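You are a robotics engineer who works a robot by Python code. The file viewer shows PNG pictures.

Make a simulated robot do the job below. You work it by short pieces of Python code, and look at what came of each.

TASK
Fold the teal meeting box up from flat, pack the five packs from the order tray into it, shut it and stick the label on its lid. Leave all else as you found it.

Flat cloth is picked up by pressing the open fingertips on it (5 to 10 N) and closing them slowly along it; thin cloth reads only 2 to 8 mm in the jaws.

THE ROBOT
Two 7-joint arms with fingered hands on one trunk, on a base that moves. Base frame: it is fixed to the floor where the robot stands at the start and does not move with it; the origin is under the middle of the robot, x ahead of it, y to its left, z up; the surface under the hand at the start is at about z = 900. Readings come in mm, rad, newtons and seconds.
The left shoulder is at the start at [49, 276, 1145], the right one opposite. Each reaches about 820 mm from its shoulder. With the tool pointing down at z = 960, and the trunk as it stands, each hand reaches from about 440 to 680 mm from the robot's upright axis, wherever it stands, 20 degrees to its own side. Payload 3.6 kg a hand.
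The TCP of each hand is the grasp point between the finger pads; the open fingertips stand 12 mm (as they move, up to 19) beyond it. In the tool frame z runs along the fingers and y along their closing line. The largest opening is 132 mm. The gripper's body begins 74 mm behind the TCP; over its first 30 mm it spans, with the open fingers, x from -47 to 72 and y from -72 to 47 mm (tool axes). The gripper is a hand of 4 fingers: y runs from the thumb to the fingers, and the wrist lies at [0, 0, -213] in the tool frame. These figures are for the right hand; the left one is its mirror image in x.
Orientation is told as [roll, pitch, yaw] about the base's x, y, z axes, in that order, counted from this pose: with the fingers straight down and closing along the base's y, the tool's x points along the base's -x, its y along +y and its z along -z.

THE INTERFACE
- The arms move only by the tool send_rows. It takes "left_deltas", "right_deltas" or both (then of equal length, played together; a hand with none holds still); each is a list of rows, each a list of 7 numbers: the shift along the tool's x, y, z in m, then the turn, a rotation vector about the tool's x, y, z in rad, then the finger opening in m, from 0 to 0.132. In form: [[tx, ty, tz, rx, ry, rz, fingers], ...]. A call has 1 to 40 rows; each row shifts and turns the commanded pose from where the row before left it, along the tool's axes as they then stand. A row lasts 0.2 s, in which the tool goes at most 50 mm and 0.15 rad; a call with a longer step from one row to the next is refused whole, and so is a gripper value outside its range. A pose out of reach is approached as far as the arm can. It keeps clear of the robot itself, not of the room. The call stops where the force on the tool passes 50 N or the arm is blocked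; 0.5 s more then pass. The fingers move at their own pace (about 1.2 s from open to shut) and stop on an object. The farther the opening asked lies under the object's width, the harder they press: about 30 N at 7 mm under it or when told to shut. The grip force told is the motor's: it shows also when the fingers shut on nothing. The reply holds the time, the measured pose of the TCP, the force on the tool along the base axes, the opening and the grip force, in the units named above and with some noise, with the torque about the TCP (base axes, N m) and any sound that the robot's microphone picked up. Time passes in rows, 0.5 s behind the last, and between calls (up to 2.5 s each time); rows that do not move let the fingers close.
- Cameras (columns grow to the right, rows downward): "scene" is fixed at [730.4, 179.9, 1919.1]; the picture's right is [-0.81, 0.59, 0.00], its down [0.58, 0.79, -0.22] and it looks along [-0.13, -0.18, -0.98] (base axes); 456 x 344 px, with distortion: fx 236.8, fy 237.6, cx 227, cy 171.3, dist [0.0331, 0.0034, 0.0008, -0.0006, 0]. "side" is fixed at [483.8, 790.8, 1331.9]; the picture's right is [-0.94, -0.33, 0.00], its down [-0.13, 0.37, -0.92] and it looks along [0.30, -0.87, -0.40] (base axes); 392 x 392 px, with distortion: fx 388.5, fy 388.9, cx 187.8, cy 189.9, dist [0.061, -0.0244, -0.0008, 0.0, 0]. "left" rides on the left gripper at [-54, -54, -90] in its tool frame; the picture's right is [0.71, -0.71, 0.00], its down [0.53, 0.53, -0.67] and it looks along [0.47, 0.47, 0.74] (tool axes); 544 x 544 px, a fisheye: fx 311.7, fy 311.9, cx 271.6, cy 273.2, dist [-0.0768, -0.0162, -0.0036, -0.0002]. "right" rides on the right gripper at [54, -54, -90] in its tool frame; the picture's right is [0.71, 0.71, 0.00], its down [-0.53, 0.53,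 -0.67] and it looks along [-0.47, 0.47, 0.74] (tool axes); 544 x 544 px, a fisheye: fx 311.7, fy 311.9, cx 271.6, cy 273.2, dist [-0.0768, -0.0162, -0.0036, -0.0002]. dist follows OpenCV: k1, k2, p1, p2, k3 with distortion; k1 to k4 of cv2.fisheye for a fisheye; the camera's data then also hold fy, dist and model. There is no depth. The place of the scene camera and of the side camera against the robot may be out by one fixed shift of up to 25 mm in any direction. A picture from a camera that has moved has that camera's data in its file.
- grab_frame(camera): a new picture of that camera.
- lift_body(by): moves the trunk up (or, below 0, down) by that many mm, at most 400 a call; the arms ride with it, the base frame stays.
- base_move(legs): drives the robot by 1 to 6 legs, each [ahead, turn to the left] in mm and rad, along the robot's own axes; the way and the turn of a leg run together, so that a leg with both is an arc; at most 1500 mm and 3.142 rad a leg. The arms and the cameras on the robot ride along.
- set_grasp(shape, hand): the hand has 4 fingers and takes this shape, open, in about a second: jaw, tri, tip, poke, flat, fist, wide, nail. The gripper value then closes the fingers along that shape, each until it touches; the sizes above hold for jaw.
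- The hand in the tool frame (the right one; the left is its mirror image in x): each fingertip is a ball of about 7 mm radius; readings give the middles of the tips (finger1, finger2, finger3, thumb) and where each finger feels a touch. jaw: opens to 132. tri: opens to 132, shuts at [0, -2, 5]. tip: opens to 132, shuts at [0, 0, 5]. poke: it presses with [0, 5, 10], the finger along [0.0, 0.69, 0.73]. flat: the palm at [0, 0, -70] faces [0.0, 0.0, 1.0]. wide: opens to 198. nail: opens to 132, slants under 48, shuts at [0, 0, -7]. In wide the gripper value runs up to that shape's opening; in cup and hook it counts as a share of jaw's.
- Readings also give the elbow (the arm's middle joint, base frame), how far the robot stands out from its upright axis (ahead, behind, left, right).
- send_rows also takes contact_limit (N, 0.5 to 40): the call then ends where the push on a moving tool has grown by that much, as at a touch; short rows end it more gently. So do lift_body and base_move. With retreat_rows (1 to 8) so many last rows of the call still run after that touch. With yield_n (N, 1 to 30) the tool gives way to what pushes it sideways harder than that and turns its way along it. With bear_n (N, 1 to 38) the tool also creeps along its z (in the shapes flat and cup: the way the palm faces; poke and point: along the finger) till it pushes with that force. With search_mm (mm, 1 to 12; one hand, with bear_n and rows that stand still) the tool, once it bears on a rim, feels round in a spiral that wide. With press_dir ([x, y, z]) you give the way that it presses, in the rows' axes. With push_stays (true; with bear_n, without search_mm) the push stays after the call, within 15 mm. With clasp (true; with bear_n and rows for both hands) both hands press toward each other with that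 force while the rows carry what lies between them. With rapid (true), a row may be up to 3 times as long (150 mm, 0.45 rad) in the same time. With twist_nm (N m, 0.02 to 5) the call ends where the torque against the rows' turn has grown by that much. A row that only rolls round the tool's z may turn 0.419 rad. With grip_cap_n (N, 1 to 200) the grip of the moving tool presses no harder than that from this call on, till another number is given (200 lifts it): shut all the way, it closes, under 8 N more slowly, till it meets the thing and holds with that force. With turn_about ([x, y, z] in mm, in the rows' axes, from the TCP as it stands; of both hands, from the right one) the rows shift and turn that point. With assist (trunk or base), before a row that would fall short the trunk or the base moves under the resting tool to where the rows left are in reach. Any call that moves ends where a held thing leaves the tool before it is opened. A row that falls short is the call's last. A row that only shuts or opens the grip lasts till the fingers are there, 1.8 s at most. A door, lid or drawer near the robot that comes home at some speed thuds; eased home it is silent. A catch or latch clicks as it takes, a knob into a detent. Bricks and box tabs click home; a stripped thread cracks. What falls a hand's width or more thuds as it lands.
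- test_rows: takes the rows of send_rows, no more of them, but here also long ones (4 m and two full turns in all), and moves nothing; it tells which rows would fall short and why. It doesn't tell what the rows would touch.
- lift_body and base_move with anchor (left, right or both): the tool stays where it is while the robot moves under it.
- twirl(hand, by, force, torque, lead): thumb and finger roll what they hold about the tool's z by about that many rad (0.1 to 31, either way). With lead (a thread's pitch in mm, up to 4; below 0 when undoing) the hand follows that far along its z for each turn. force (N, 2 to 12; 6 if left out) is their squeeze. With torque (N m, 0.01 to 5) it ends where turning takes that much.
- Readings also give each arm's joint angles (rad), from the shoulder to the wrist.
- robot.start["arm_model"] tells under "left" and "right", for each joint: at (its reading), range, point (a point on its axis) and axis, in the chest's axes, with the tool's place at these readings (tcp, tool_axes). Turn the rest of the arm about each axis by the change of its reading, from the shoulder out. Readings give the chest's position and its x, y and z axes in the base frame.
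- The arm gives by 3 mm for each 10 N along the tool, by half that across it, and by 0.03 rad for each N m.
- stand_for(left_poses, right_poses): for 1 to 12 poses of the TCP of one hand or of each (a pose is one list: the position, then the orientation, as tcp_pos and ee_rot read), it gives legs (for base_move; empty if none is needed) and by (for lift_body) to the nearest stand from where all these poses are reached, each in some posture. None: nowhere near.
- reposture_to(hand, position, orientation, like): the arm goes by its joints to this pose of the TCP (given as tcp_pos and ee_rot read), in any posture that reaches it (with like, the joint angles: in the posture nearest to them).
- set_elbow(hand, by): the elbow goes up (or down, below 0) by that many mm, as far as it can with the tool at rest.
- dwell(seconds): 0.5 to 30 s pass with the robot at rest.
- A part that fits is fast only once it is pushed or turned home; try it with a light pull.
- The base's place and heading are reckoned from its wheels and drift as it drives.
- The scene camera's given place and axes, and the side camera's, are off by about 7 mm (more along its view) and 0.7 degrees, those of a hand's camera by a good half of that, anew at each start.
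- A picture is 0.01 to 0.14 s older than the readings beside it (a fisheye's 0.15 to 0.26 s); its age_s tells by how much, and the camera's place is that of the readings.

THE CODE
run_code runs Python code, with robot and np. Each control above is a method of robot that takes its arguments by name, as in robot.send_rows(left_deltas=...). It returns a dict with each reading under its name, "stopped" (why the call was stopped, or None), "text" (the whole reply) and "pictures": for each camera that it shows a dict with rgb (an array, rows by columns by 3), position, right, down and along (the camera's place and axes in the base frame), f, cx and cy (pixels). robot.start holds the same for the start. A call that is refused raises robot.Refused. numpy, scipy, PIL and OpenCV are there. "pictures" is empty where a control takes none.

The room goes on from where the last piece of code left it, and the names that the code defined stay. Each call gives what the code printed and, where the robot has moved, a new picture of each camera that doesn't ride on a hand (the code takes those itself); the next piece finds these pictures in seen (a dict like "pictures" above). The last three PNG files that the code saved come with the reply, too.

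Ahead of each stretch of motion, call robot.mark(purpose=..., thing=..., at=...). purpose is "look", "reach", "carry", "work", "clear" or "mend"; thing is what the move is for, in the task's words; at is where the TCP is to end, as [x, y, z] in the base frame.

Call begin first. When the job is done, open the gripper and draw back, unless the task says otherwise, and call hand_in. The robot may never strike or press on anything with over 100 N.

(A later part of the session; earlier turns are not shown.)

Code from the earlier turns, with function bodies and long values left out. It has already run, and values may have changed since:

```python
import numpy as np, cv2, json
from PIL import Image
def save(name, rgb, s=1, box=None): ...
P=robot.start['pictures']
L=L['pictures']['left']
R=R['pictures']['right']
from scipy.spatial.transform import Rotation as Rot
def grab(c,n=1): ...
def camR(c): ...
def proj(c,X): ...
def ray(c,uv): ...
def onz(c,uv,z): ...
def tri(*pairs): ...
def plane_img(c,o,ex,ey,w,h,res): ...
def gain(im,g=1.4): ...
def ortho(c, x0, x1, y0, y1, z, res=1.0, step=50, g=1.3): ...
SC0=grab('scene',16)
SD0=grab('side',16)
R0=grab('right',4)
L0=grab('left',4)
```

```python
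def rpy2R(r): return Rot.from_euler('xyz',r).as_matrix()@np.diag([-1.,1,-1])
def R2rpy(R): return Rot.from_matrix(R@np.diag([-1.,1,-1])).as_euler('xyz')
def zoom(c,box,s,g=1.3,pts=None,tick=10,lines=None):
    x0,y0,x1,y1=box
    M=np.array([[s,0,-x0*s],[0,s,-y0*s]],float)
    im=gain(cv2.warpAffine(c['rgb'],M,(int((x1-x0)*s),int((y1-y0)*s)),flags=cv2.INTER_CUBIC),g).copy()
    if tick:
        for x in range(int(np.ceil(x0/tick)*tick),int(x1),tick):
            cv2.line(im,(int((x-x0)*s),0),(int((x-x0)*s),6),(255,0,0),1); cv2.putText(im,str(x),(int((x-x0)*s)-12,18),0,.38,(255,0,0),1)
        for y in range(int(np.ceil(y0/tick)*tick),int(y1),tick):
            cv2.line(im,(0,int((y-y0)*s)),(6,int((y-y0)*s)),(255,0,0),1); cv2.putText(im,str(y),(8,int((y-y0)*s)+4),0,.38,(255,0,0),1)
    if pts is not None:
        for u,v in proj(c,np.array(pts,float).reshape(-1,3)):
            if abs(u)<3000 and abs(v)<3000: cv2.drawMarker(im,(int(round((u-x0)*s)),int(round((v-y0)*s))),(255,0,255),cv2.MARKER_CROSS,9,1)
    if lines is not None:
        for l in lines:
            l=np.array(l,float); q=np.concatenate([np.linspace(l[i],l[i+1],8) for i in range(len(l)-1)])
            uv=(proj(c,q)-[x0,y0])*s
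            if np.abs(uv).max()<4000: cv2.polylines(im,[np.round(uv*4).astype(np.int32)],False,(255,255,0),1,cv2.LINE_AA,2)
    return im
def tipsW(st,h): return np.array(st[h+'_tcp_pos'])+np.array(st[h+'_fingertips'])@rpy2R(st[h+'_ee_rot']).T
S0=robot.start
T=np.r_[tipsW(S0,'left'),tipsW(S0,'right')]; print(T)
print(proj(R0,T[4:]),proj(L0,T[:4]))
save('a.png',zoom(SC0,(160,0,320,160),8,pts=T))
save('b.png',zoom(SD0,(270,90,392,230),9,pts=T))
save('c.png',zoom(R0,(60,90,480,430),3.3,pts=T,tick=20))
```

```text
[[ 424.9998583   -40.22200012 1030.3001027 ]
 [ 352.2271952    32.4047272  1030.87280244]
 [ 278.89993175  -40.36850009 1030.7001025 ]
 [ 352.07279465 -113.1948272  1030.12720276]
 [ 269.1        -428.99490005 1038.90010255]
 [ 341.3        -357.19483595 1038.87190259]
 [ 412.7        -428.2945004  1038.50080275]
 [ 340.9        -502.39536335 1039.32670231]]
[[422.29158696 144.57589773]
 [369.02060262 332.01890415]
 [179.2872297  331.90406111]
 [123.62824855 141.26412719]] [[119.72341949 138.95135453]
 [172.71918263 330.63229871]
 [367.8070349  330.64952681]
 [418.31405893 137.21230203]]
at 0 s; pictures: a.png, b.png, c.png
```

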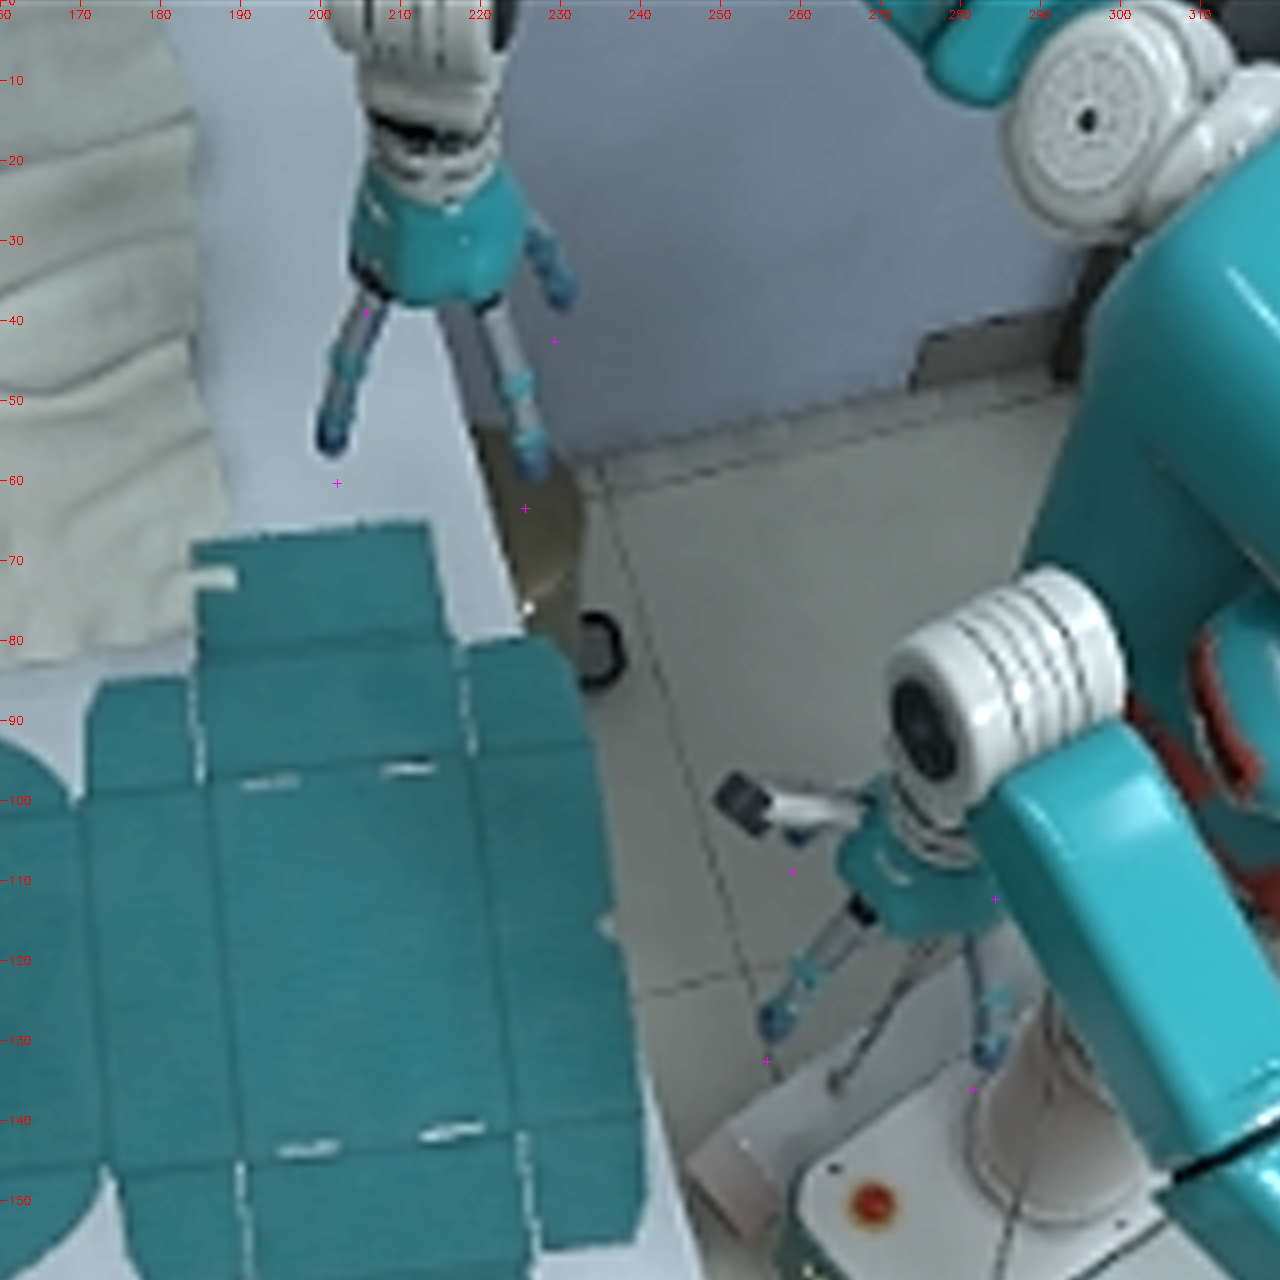

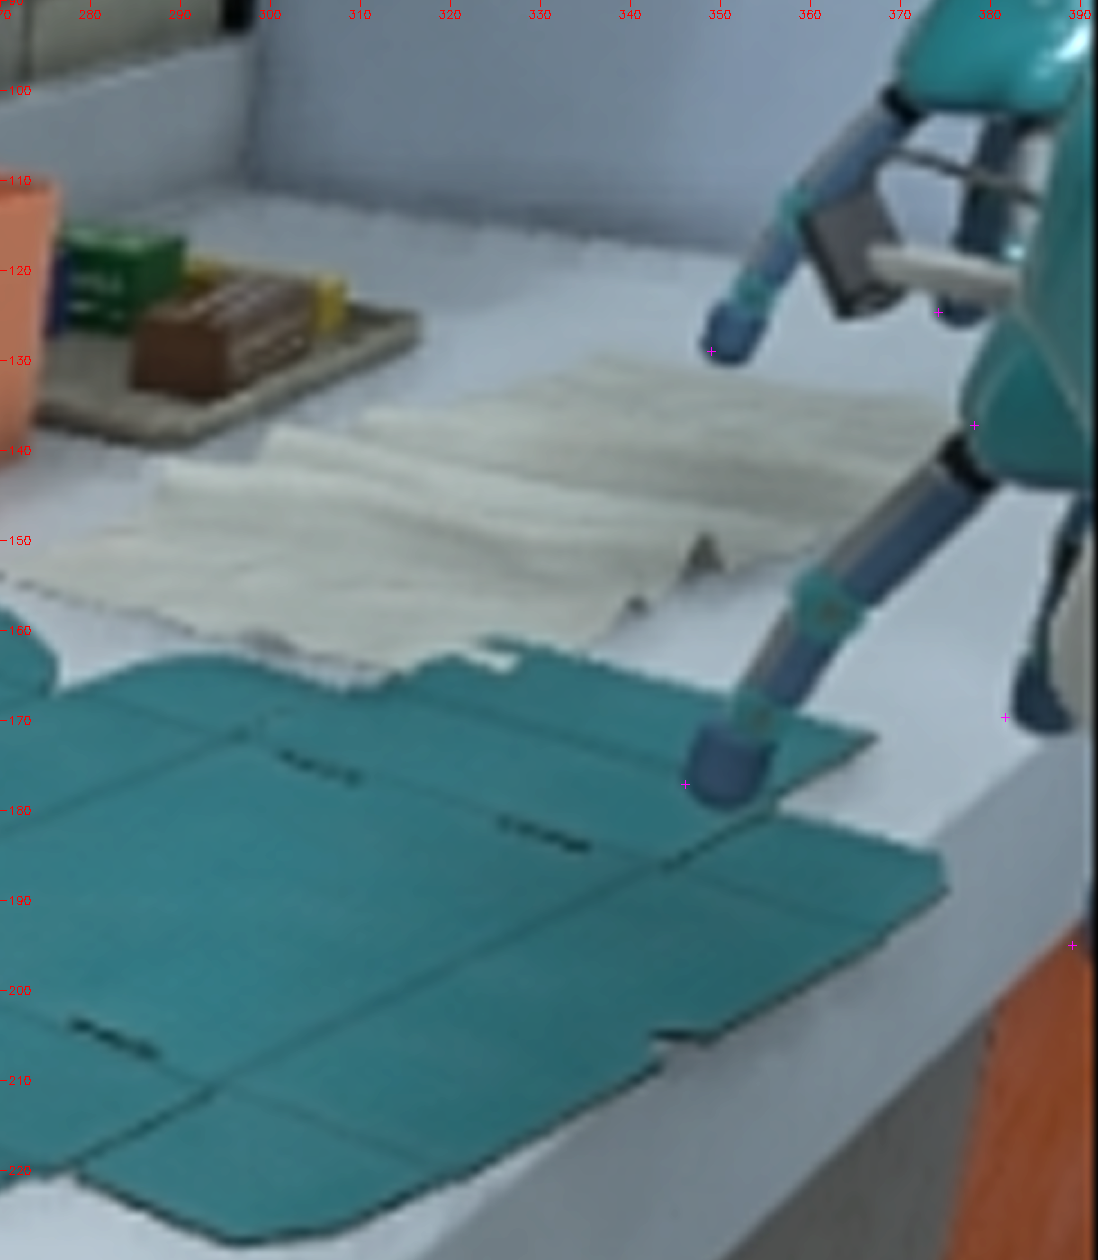

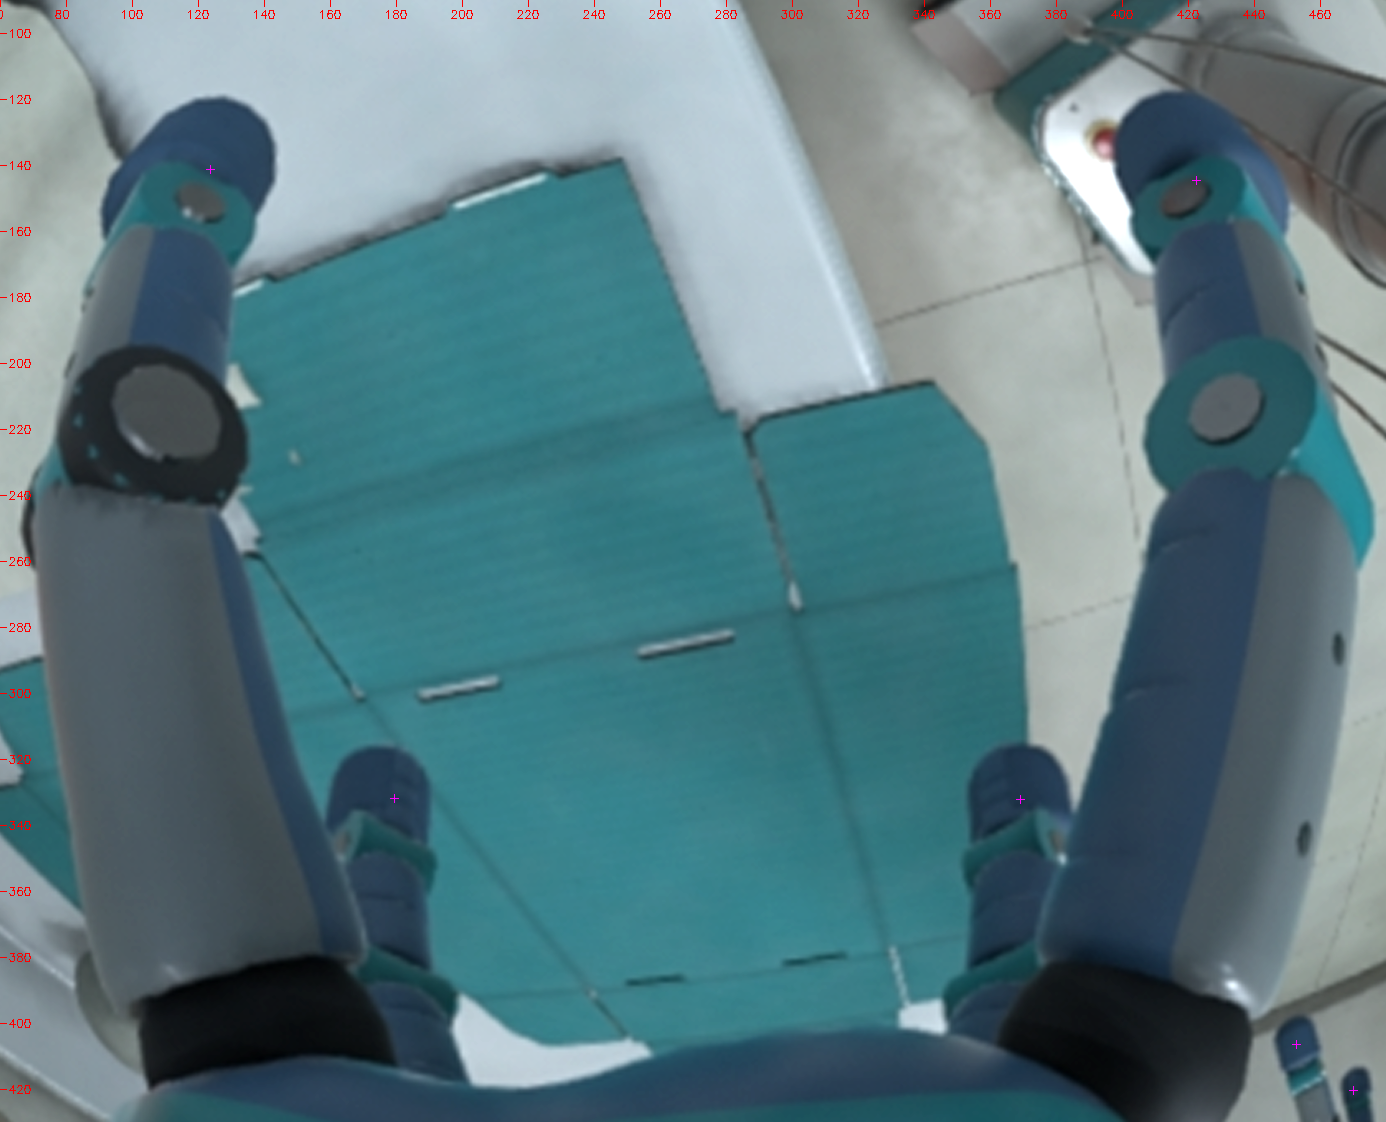

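```python
from scipy.optimize import least_squares
def adj(c,p):
    c=dict(c); R=Rot.from_rotvec(p[3:6]).as_matrix()
    c['position']=c['position']+p[:3]
    for k in('right','down','along'): c[k]=R@c[k]
    return c
obsS=[(T[6],(201.5,54.8)),(T[5],(226.9,57.9)),(T[4],(230.3,36.6)),(T[0],(257,127.8)),(T[1],(283.6,131.3)),(T[3],(259.6,103.7))]
obsD=[(T[6],(350.9,127.6)),(T[0],(350.8,175.6)),(T[3],(386.1,167.8))]
fS=[(193.9,97.8),(211.3,96),(198.4,143.6),(216.5,141.5),(213.6,65.1)]
fD=[(305.6,175.2),(330.3,182.8),(257.4,195.6),(282.7,205.3),(367.4,171.9)]
fR=[(199.1,298.8),(267.9,285.5),(258.5,387),(307,380.6),(248.5,138.2)]
def pil(u,v,s,o): return (o[0]+(u+.5)/s-.5,o[1]+(v+.5)/s-.5)
f2S=[pil(*p,7,(70,0)) for p in [(1105,1228),(878,1254),(540,1139),(770,1139),(724,1020)]]
f2D=[pil(*p,6,(150,95)) for p in [(610,811),(350,691),(218,500),(387,592),(463,541)]]
X0=np.r_[onz(R0,fR,902),onz(SC0,f2S,902)]
def res(p):
    s=adj(SC0,p[:6]); d=adj(SD0,p[6:12]); r=adj(R0,p[12:18]); z=p[18]; X=np.c_[p[19:].reshape(-1,2),np.full(len(X0),z)]
    e=[(proj(s,a)-b)/.4 for a,b in obsS]+[(proj(d,a)-b)/.6 for a,b in obsD]
    e+=[((proj(s,X)-(fS+f2S))/.4).ravel(),((proj(d,X)-(fD+f2D))/.6).ravel(),((proj(r,X[:5])-fR)/.6).ravel()]
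    e+=[(proj(r,T[0])-(452.7,405.5))/1.5]
    e+=[p[:3]/18,p[6:9]/18,(p[:3]-p[6:9])/9,p[3:6]/.01,p[9:12]/.01,p[12:15]/2,p[15:18]/.006,[(z-902)/5]]
    return np.concatenate(e)
o=least_squares(res,np.r_[np.zeros(18),902,X0[:,:2].ravel()]); p=o.x
np.set_printoptions(precision=3,suppress=True,linewidth=160)
print(p[:6],p[6:12],p[12:18],p[18]); print(p[19:].reshape(-1,2)); print(np.round(o.fun,1))
CAL={'scene':p[:6].copy(),'side':p[6:12].copy()}
SC=adj(SC0,CAL['scene']); SD=adj(SD0,CAL['side']); RR=adj(R0,p[12:18]); ZT=p[18]
X=p[19:].reshape(-1,2); ctr=X[:4].mean(0); ex=(X[0]+X[2]-X[1]-X[3]); ey=(X[2]+X[3]-X[0]-X[1]); print(ctr,np.degrees(np.arctan2(ex[1],ex[0])),np.degrees(np.arctan2(ey[1],ey[0]))-90)
class Fr:
    def __init__(s,x,y,a,z=0): s.o=np.array([x,y,z],float); s.a=a; s.R=Rot.from_euler('z',a).as_matrix()
    def w(s,p): return np.array(p,float)@s.R.T+s.o
    def l(s,p): return (np.array(p,float)-s.o)@s.R
def forth(c,F,x0,x1,y0,y1,z,res=.6,step=20,g=1.3,lines=None):
    im=gain(plane_img(c,F.w([x1,y1,z]),-F.R[:,1],-F.R[:,0],y1-y0,x1-x0,res),g).copy()
    for x in range(int(np.ceil(x0/step)*step),int(x1),step):
        for y in range(int(np.ceil(y0/step)*step),int(y1),step):
            cv2.circle(im,(int(round((y1-y)/res)),int(round((x1-x)/res))),1 if (x%100 or y%100) else 2,(255,255,0),-1)
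        cv2.putText(im,str(x),(0,int((x1-x)/res)+4),0,.35,(255,0,0),1)
    for y in range(int(np.ceil(y0/step)*step),int(y1),step):
        cv2.putText(im,str(y),(int((y1-y)/res)-12,12),0,.33,(255,0,0),1)
    for l in lines or []:
        l=np.array(l,float); cv2.polylines(im,[np.round(np.c_[(y1-l[:,1])/res,(x1-l[:,0])/res]*4).astype(np.int32)],False,(255,0,255),1,cv2.LINE_AA,2)
    return im
B0=Fr(ctr[0],ctr[1],np.arctan2(ey[1],ey[0])-np.pi/2,ZT)
save('a.png',forth(SC,B0,-180,400,-300,300,0,.5))
save('b.png',forth(SD,B0,-180,400,-300,300,0,.5))
save('c.png',forth(RR,B0,-180,200,-300,200,0,.4))
```

```text
[-6.352 -1.079  2.421  0.009 -0.027 -0.011] [ 3.216 10.269  1.701 -0.002 -0.034 -0.003] [ 8.69   2.584  2.557  0.029  0.02  -0.039] 905.7664985739952
[[ 526.371 -366.796]
 [ 459.583 -323.987]
 [ 642.475 -176.847]
 [ 573.262 -134.058]
 [ 354.6   -440.845]
 [ 621.612   20.2  ]
 [ 745.056  -52.552]
 [ 872.138 -242.722]
 [ 757.172 -154.333]
 [ 738.279 -234.012]]
[  2.6   1.3  -1.4   0.3  -1.4  -0.2   1.5  -0.3  -0.   -1.2   2.3   0.1   2.2   2.    1.1   1.4   0.9   0.2   0.2  -0.8  -0.9   0.5  -2.1  -1.1  -2.2  -0.1
   1.3   1.7   0.7  -0.3   0.1  -0.1  -0.3  -0.8  -0.3  -0.3  -0.6   1.4   0.9  -0.4  -1.4  -1.4  -0.8  -0.9  -2.8  -1.8  -0.7  -0.7  -0.5  -0.5  -0.1   0.
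  -0.4   1.9  -0.    1.1   1.4  -0.9  -0.2   0.9   0.8  -0.7   1.7  -0.1   2.5  -2.6  -0.2  -0.5 -13.8  10.6  -0.4  -0.1   0.1   0.2   0.6   0.1  -1.1  -1.3
   0.1   0.9  -2.7  -1.1  -0.2  -3.4  -0.3   4.3   1.3   1.3   4.8   3.3  -6.4   0.8]
[ 550.423 -250.422] -32.18583645236575 -31.169119795423377
at 0 s; pictures: a.png, b.png, c.png
```

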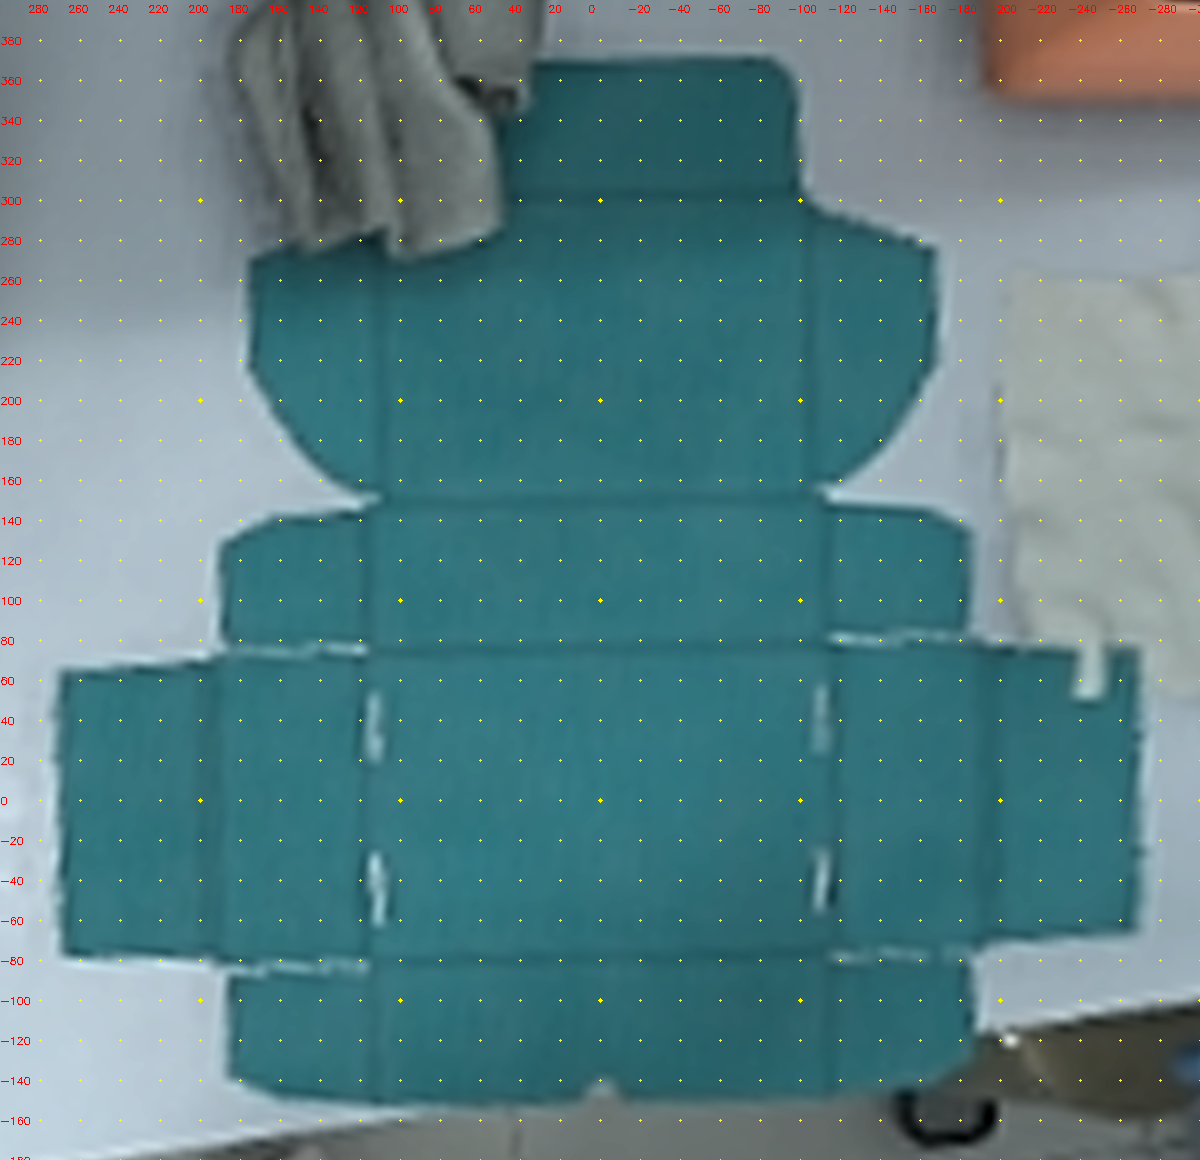

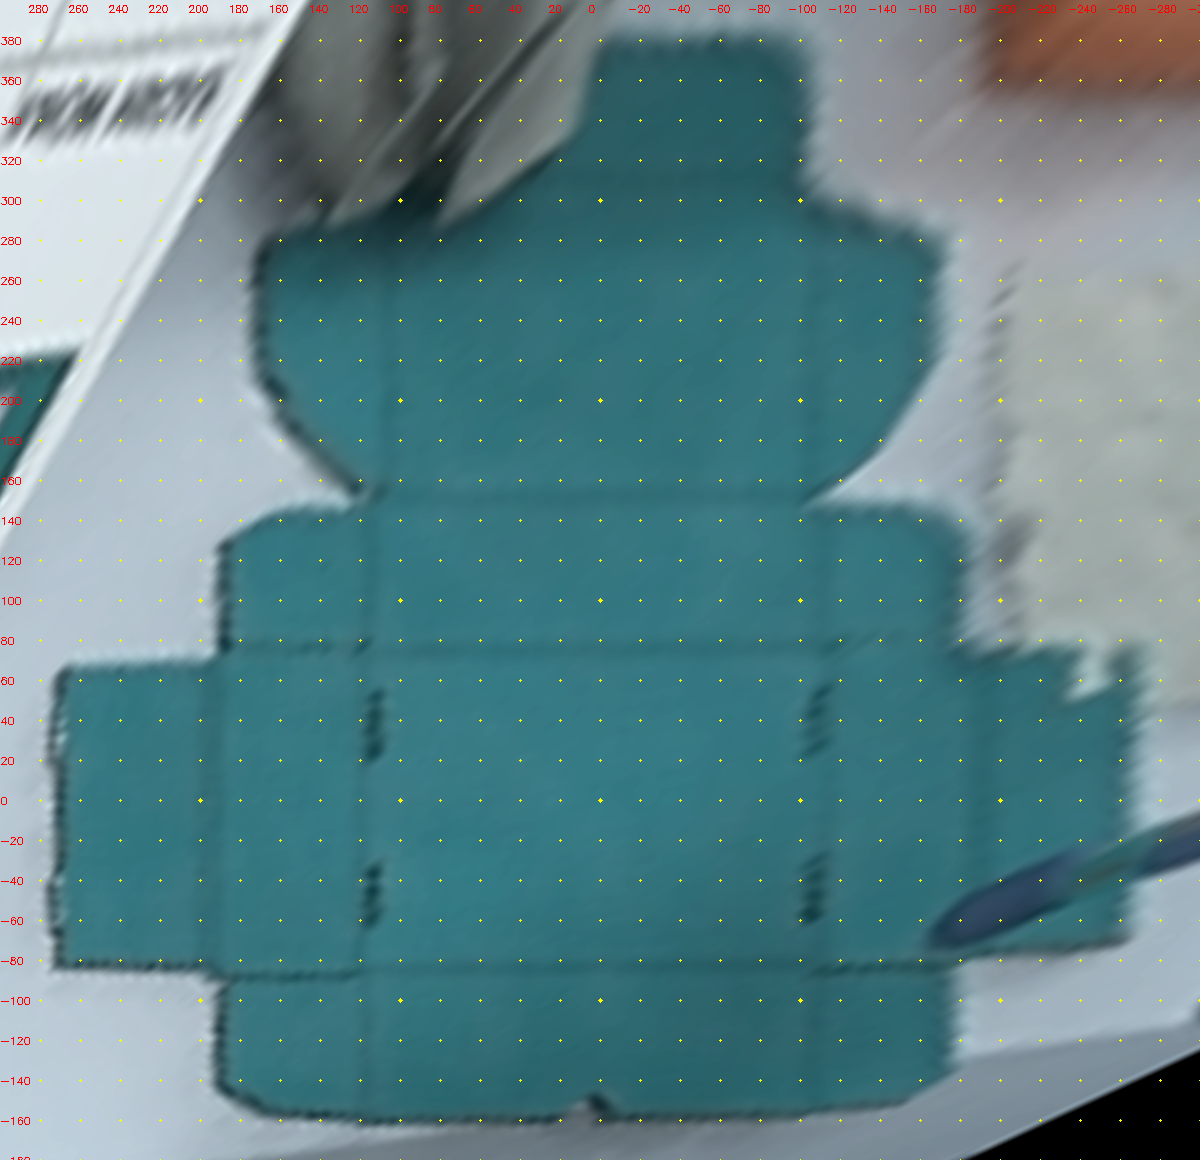

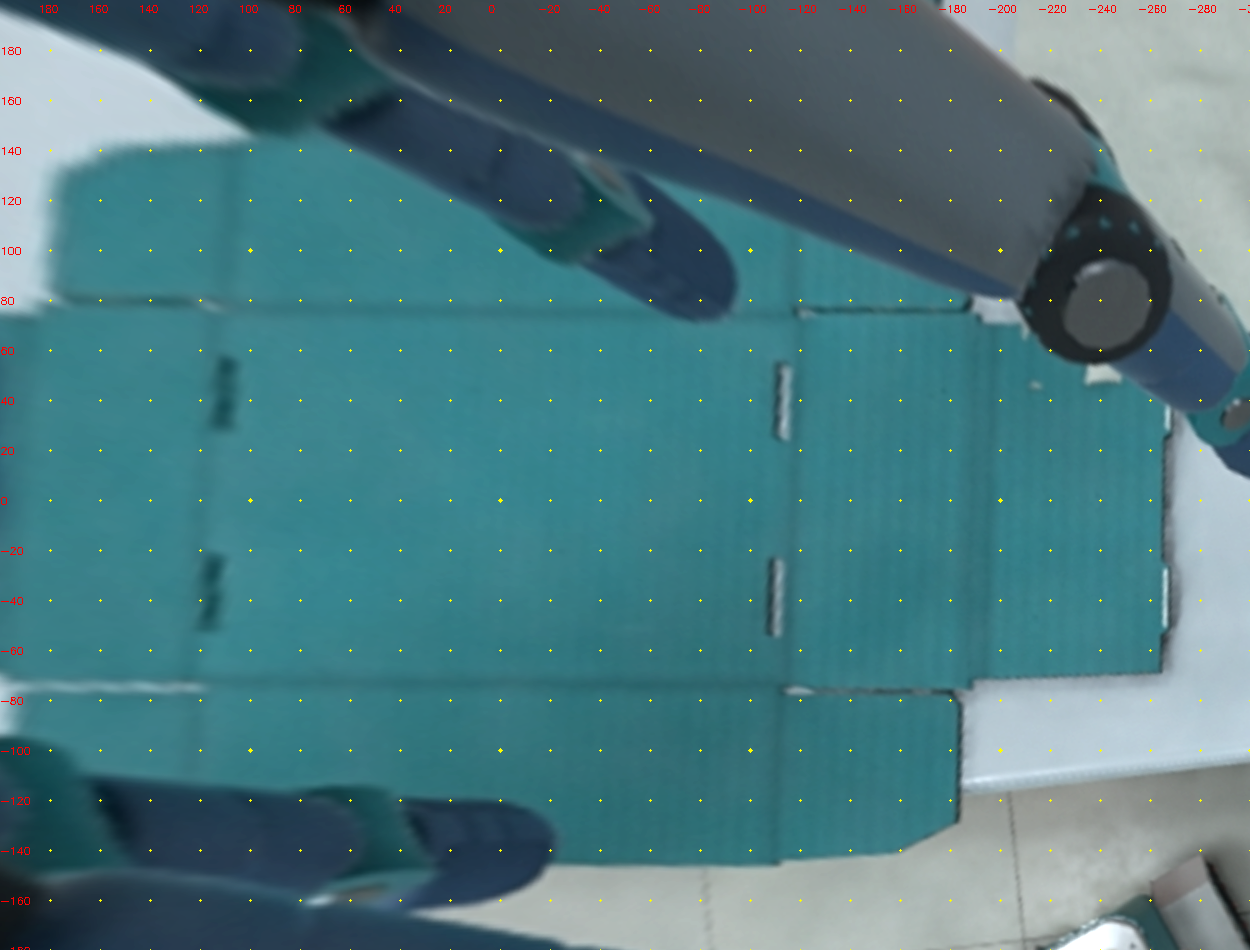

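```python
print(proj(R0,T[:4]))
def res(p):
    s=adj(SC0,p[:6]); d=adj(SD0,p[6:12]); r=adj(R0,p[12:18]); z=p[18]; X=np.c_[p[19:].reshape(-1,2),np.full(len(X0),z)]
    e=[(proj(s,a)-b)/.4 for a,b in obsS]+[(proj(d,a)-b)/.6 for a,b in obsD]
    e+=[((proj(s,X)-(fS+f2S))/.4).ravel(),((proj(d,X)-(fD+f2D))/.6).ravel(),((proj(r,X[:5])-fR)/.6).ravel()]
    e+=[(proj(r,T[3])-(452.7,405.8))/1.5]
    e+=[p[:3]/18,p[6:9]/18,(p[:3]-p[6:9])/9,p[3:6]/.01,p[9:12]/.01,p[12:15]/2,p[15:18]/.006,[(z-902)/5]]
    return np.concatenate(e)
o=least_squares(res,np.r_[np.zeros(18),902,X0[:,:2].ravel()]); p=o.x
print(p[:6],p[6:12],p[12:18],p[18]); print(p[19:].reshape(-1,2)); print(np.round(o.fun,1))
CAL={'scene':p[:6].copy(),'side':p[6:12].copy()}
SC=adj(SC0,CAL['scene']); SD=adj(SD0,CAL['side']); RR=adj(R0,p[12:18]); ZT=p[18]
X=p[19:].reshape(-1,2); ctr=X[:4].mean(0); ex=(X[0]+X[2]-X[1]-X[3]); ey=(X[2]+X[3]-X[0]-X[1]); print(ctr,np.degrees(np.arctan2(ex[1],ex[0])),np.degrees(np.arctan2(ey[1],ey[0]))-90)
B0=Fr(ctr[0],ctr[1],np.arctan2(ey[1],ey[0])-np.pi/2,ZT)
save('a.png',forth(SC,B0,-180,400,-300,300,0,.5))
save('b.png',forth(RR,B0,-180,200,-300,200,0,.4))
save('c.png',forth(SC,B0,-350,600,-1000,800,0,1.3,step=50))
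```

```text
[[419.769 434.915]
 [469.876 420.165]
 [504.124 389.346]
 [452.613 406.506]]
[  7.22    4.57  -15.539   0.004  -0.003  -0.002] [ 7.339  2.364 -3.6   -0.001 -0.013 -0.003] [-1.108 -0.444  0.725  0.002 -0.003 -0.003] 900.331016594367
[[ 522.678 -365.273]
 [ 452.448 -325.117]
 [ 633.651 -170.461]
 [ 562.664 -130.288]
 [ 349.702 -447.155]
 [ 614.564   20.569]
 [ 736.49   -49.005]
 [ 862.397 -234.777]
 [ 748.918 -149.593]
 [ 730.713 -229.015]]
[ 1.8 -0.3 -1.7 -0.2 -1.2 -0.1  0.1  0.2 -1.   0.3  1.4  0.7  1.4  0.2 -0.2 -0.3 -0.  -0.4 -0.1 -0.3 -0.2 -0.4  0.1 -0.2  0.4 -0.2  0.3  0.4  0.  -0.1  0.1
  0.1  0.4 -0.9 -0.1 -0.3 -0.3  1.3 -0.1  0.3 -0.2 -0.1  0.1  0.4  0.1  0.2 -0.9  0.4 -0.1  0.1 -0.  -0.3 -1.   0.4 -0.2  0.5  1.2 -1.5  0.1  0.   0.2  0.1
 -0.2  0.3 -0.3  0.3  0.1 -0.3 -0.  -0.4  0.4  0.3 -0.9  0.4  0.1 -0.2 -0.   0.2 -1.3  0.4 -0.3 -0.2 -0.1 -1.3 -0.3 -0.6 -0.2  0.4  0.4 -0.5 -0.5 -0.3]
[ 542.86  -247.785] -29.632582974580448 -29.582288780525197
at 0 s; pictures: a.png, b.png, c.png
```

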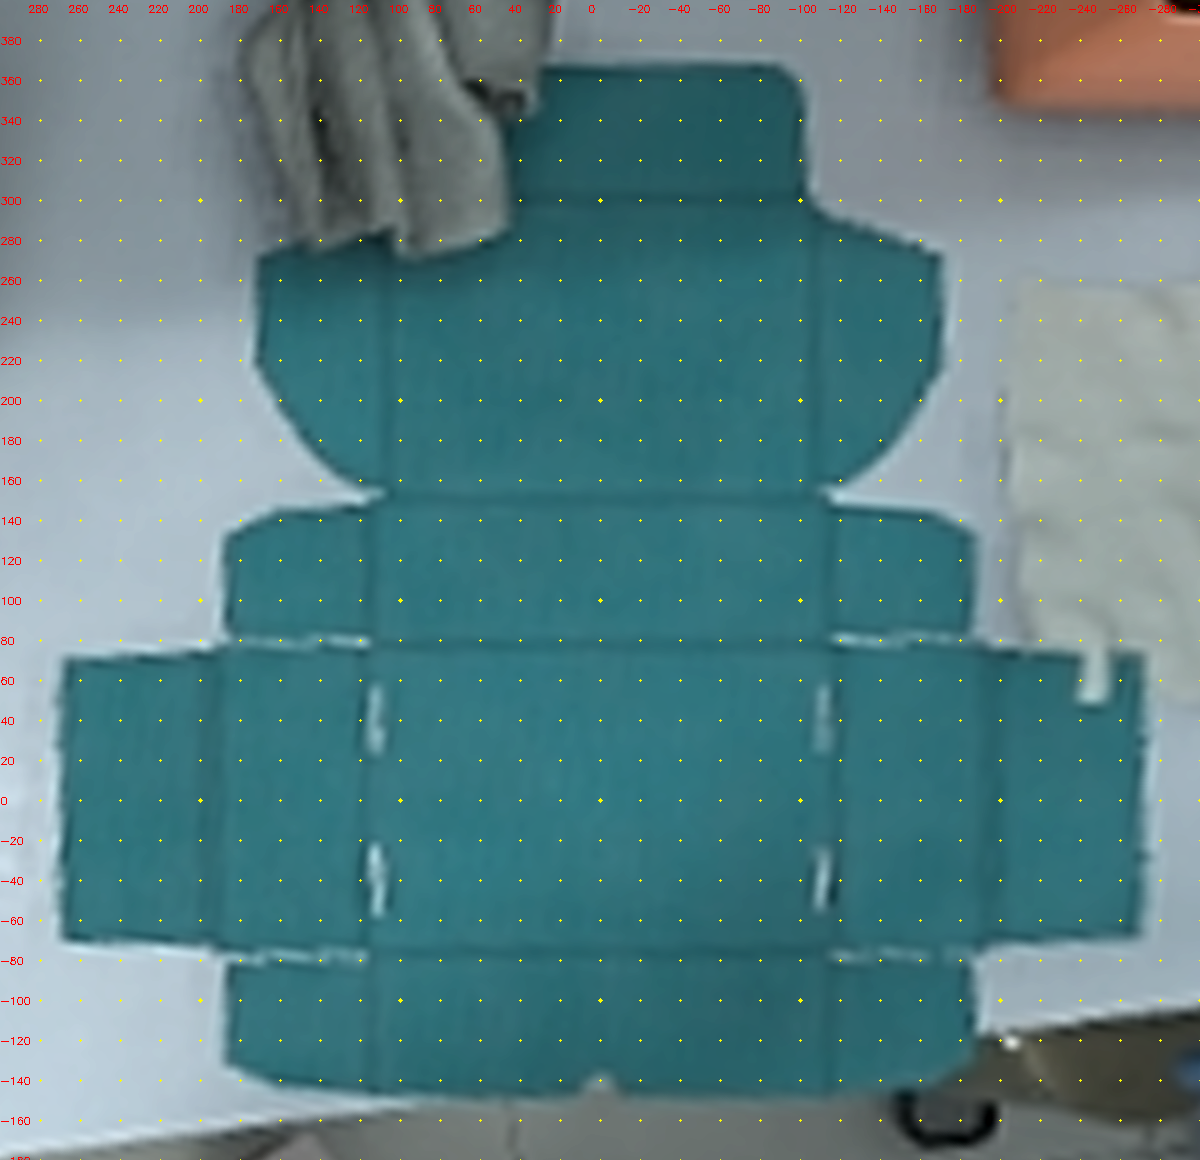

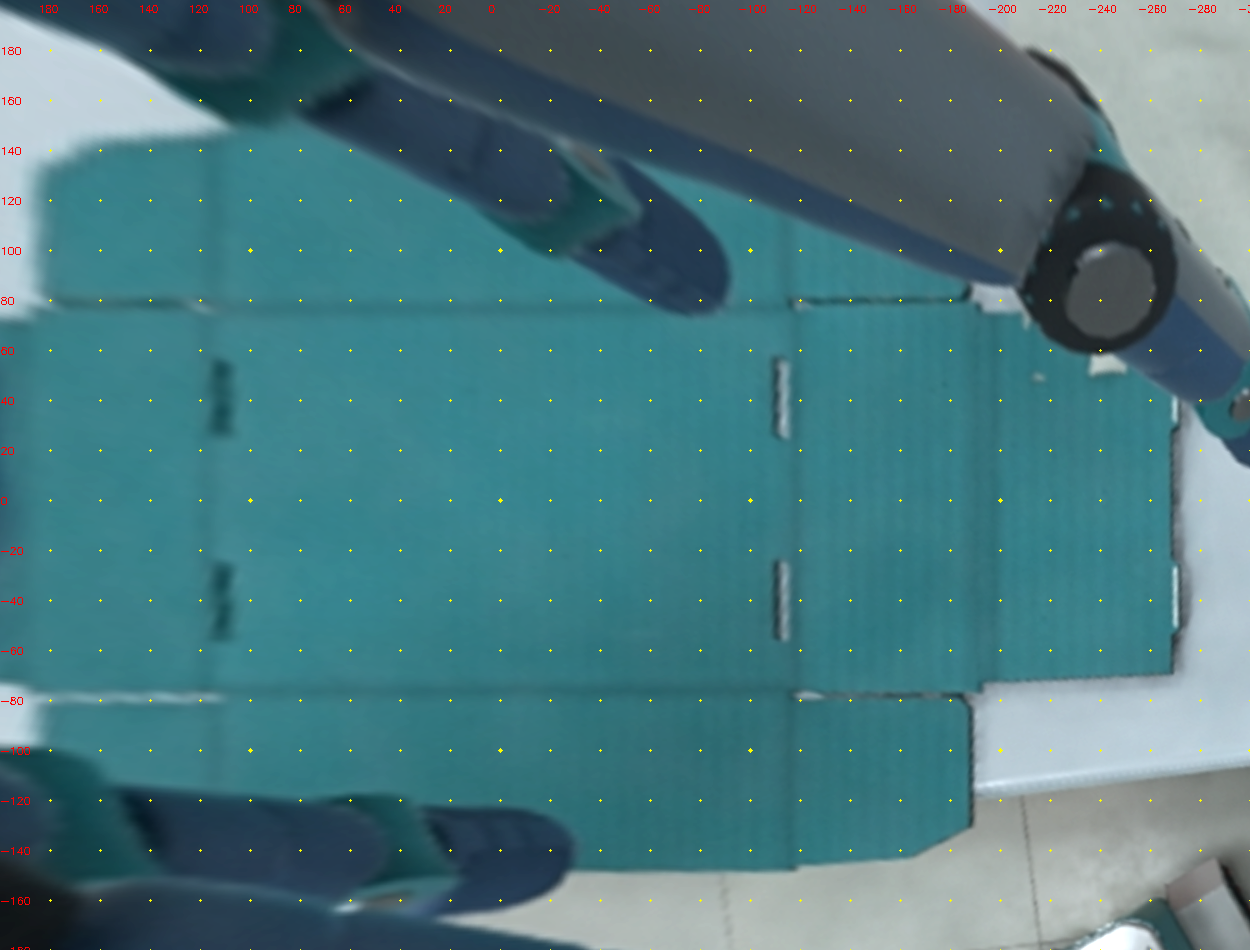

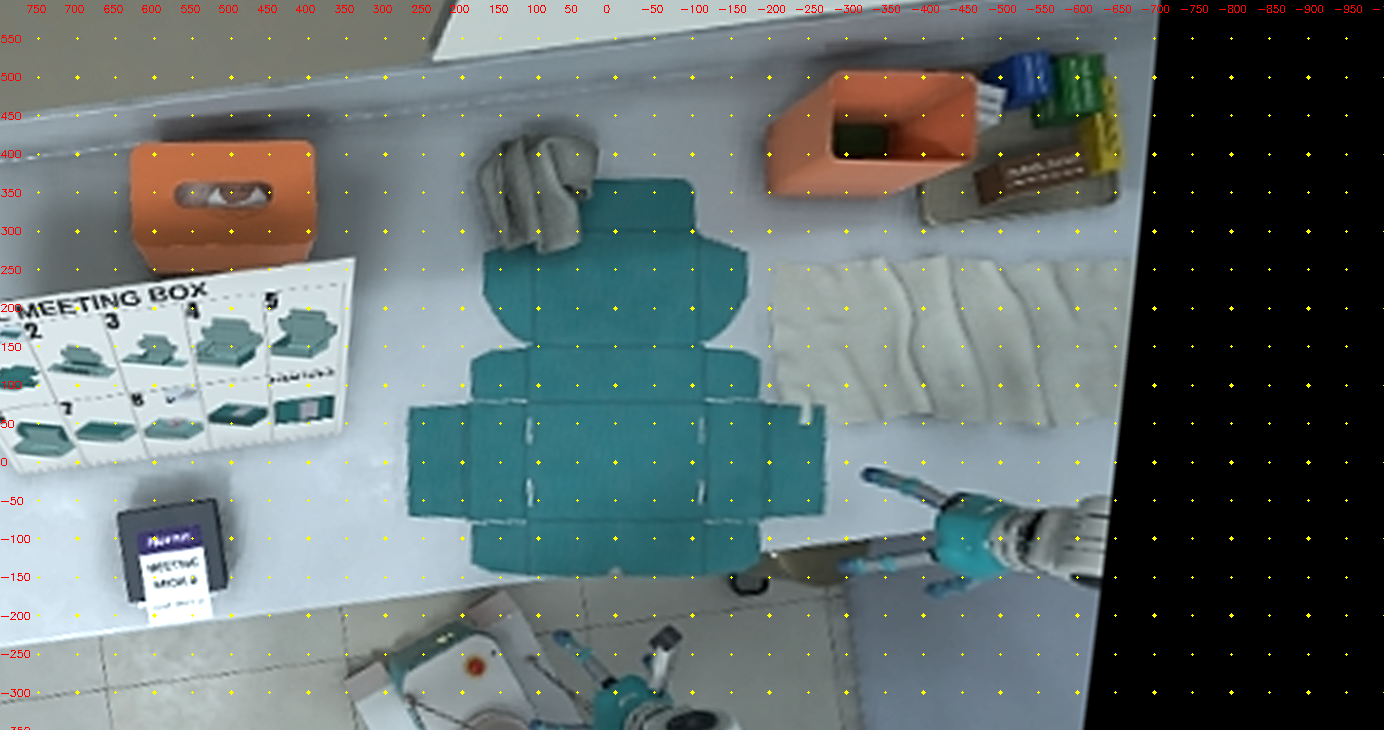

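```python
AM=robot.start['arm_model']
def fk(h,q,chest):
    m=AM[h]; R=np.eye(3); t=np.zeros(3); pts=[];axs=[]
    for i in range(7):
        a=np.array(m['axis'][i]); a=a/np.linalg.norm(a); p=np.array(m['point'][i])
        pts.append(R@p+t); axs.append(R@a)
        Ri=Rot.from_rotvec(a*(q[i]-m['at'][i])).as_matrix(); t=t+R@(p-Ri@p); R=R@Ri
    cp,cR=chest
    return cR@(R@np.array(m['tcp'])+t)+cp, cR@R@np.array(m['tool_axes']).T, np.array(pts)@cR.T+cp, np.array(axs)@cR.T
def chest_of(st): return np.array(st['chest position']),np.array(st['chest axes']).T
for h in('left','right'):
    p_,R_,pts,_=fk(h,S0[h+'_joint angles'],chest_of(S0)); print(p_,R2rpy(R_),pts[3],pts[5])
def ik(h,p,R,q0,chest,it=150):
    q=np.array(q0,float); rg=np.array(AM[h]['range']); mid=rg.mean(1); hw=(rg[:,1]-rg[:,0])/2
    for k in range(it):
        pp,RR_,pts,ax=fk(h,q,chest); e=np.r_[(p-pp)/300,Rot.from_matrix(R@RR_.T).as_rotvec()]
        J=np.r_[np.cross(ax,pp-pts).T/300,ax.T]; Ji=J.T@np.linalg.inv(J@J.T+1e-3*np.eye(6))
        g=-((q-mid)/hw)**3/hw*.15*(k<it-20)
        dq=Ji@e+(np.eye(7)-Ji@J)@g; dq*=min(1,.25/max(1e-9,abs(dq).max())); q=np.clip(q+dq,rg[:,0]+.02,rg[:,1]-.02)
    return q,np.linalg.norm(e[:3])*300,np.linalg.norm(e[3:]),pts
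E=onz(SC,[(217.5,50),(246.5,150),(297,340)],ZT); print(E)
E2=onz(RR,[(284,90),(326,205)],ZT); print(E2)
d=E[2]-E[0]; print(np.degrees(np.arctan2(-d[0],d[1])))
C=Fr(0,0,np.radians(-22.7)); print(C.l(E),C.l(E2),C.l(B0.o))
print('wall',C.l(onz(SC,[(236,58),(273,48)],0)), 'counter far corner',C.l(onz(SD,[(298,111),(350,118)],ZT)))
print('base corners',onz(SC,[(246,146),(256,156),(279,188),(272,177)],60))
print('cabinet',tri((SC,(88,185)),(SD,(250,0))), C.l(onz(SC,[(88,185),(62,0)],1450)))
save('a.png',forth(SC,Fr(0,0,C.a,ZT),200,1150,-950,850,0,1.25,step=50))
save('b.png',gain(SD0['rgb'],1.3),3)
```

```text
[ 352.071  -40.729 1037.243] [ 0.001 -0.002  0.001] [ 357.183  241.763 1188.202] [ 351.667  -40.983 1250.098]
[ 340.256 -430.343 1045.774] [0.001 0.002 0.   ] [ 101.445 -581.833 1197.813] [ 340.649 -430.475 1258.721]
[[ 286.596 -503.103  900.331]
 [ 479.993  -19.541  900.331]
 [ 776.05   669.803  900.331]]
[[ 301.852 -456.64   900.331]
 [ 347.046 -357.711  900.331]]
-22.65081154911914
[[ 458.546 -353.532  900.331]
 [ 450.353  167.205  900.331]
 [ 457.455  917.401  900.331]] [[ 454.69  -304.782  900.331]
 [ 458.206 -196.075  900.331]] [596.431 -19.098 900.331]
wall [[ 178.395 -958.419    0.   ]
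 [-177.128 -976.155    0.   ]] counter far corner [[1079.392 -966.181  900.331]
 [ 812.421 -964.447  900.331]]
base corners [[ 246.796 -219.811   60.   ]
 [ 233.249 -104.687   60.   ]
 [ 248.523  207.102   60.   ]
 [ 237.576  106.398   60.   ]]
cabinet (array([ 788.836,  -65.576, 1401.194]), [131.8, 131.8]) [[ 850.292  320.138 1450.   ]
 [ 851.18  -111.631 1450.   ]]
at 0 s; pictures: a.png, b.png
```

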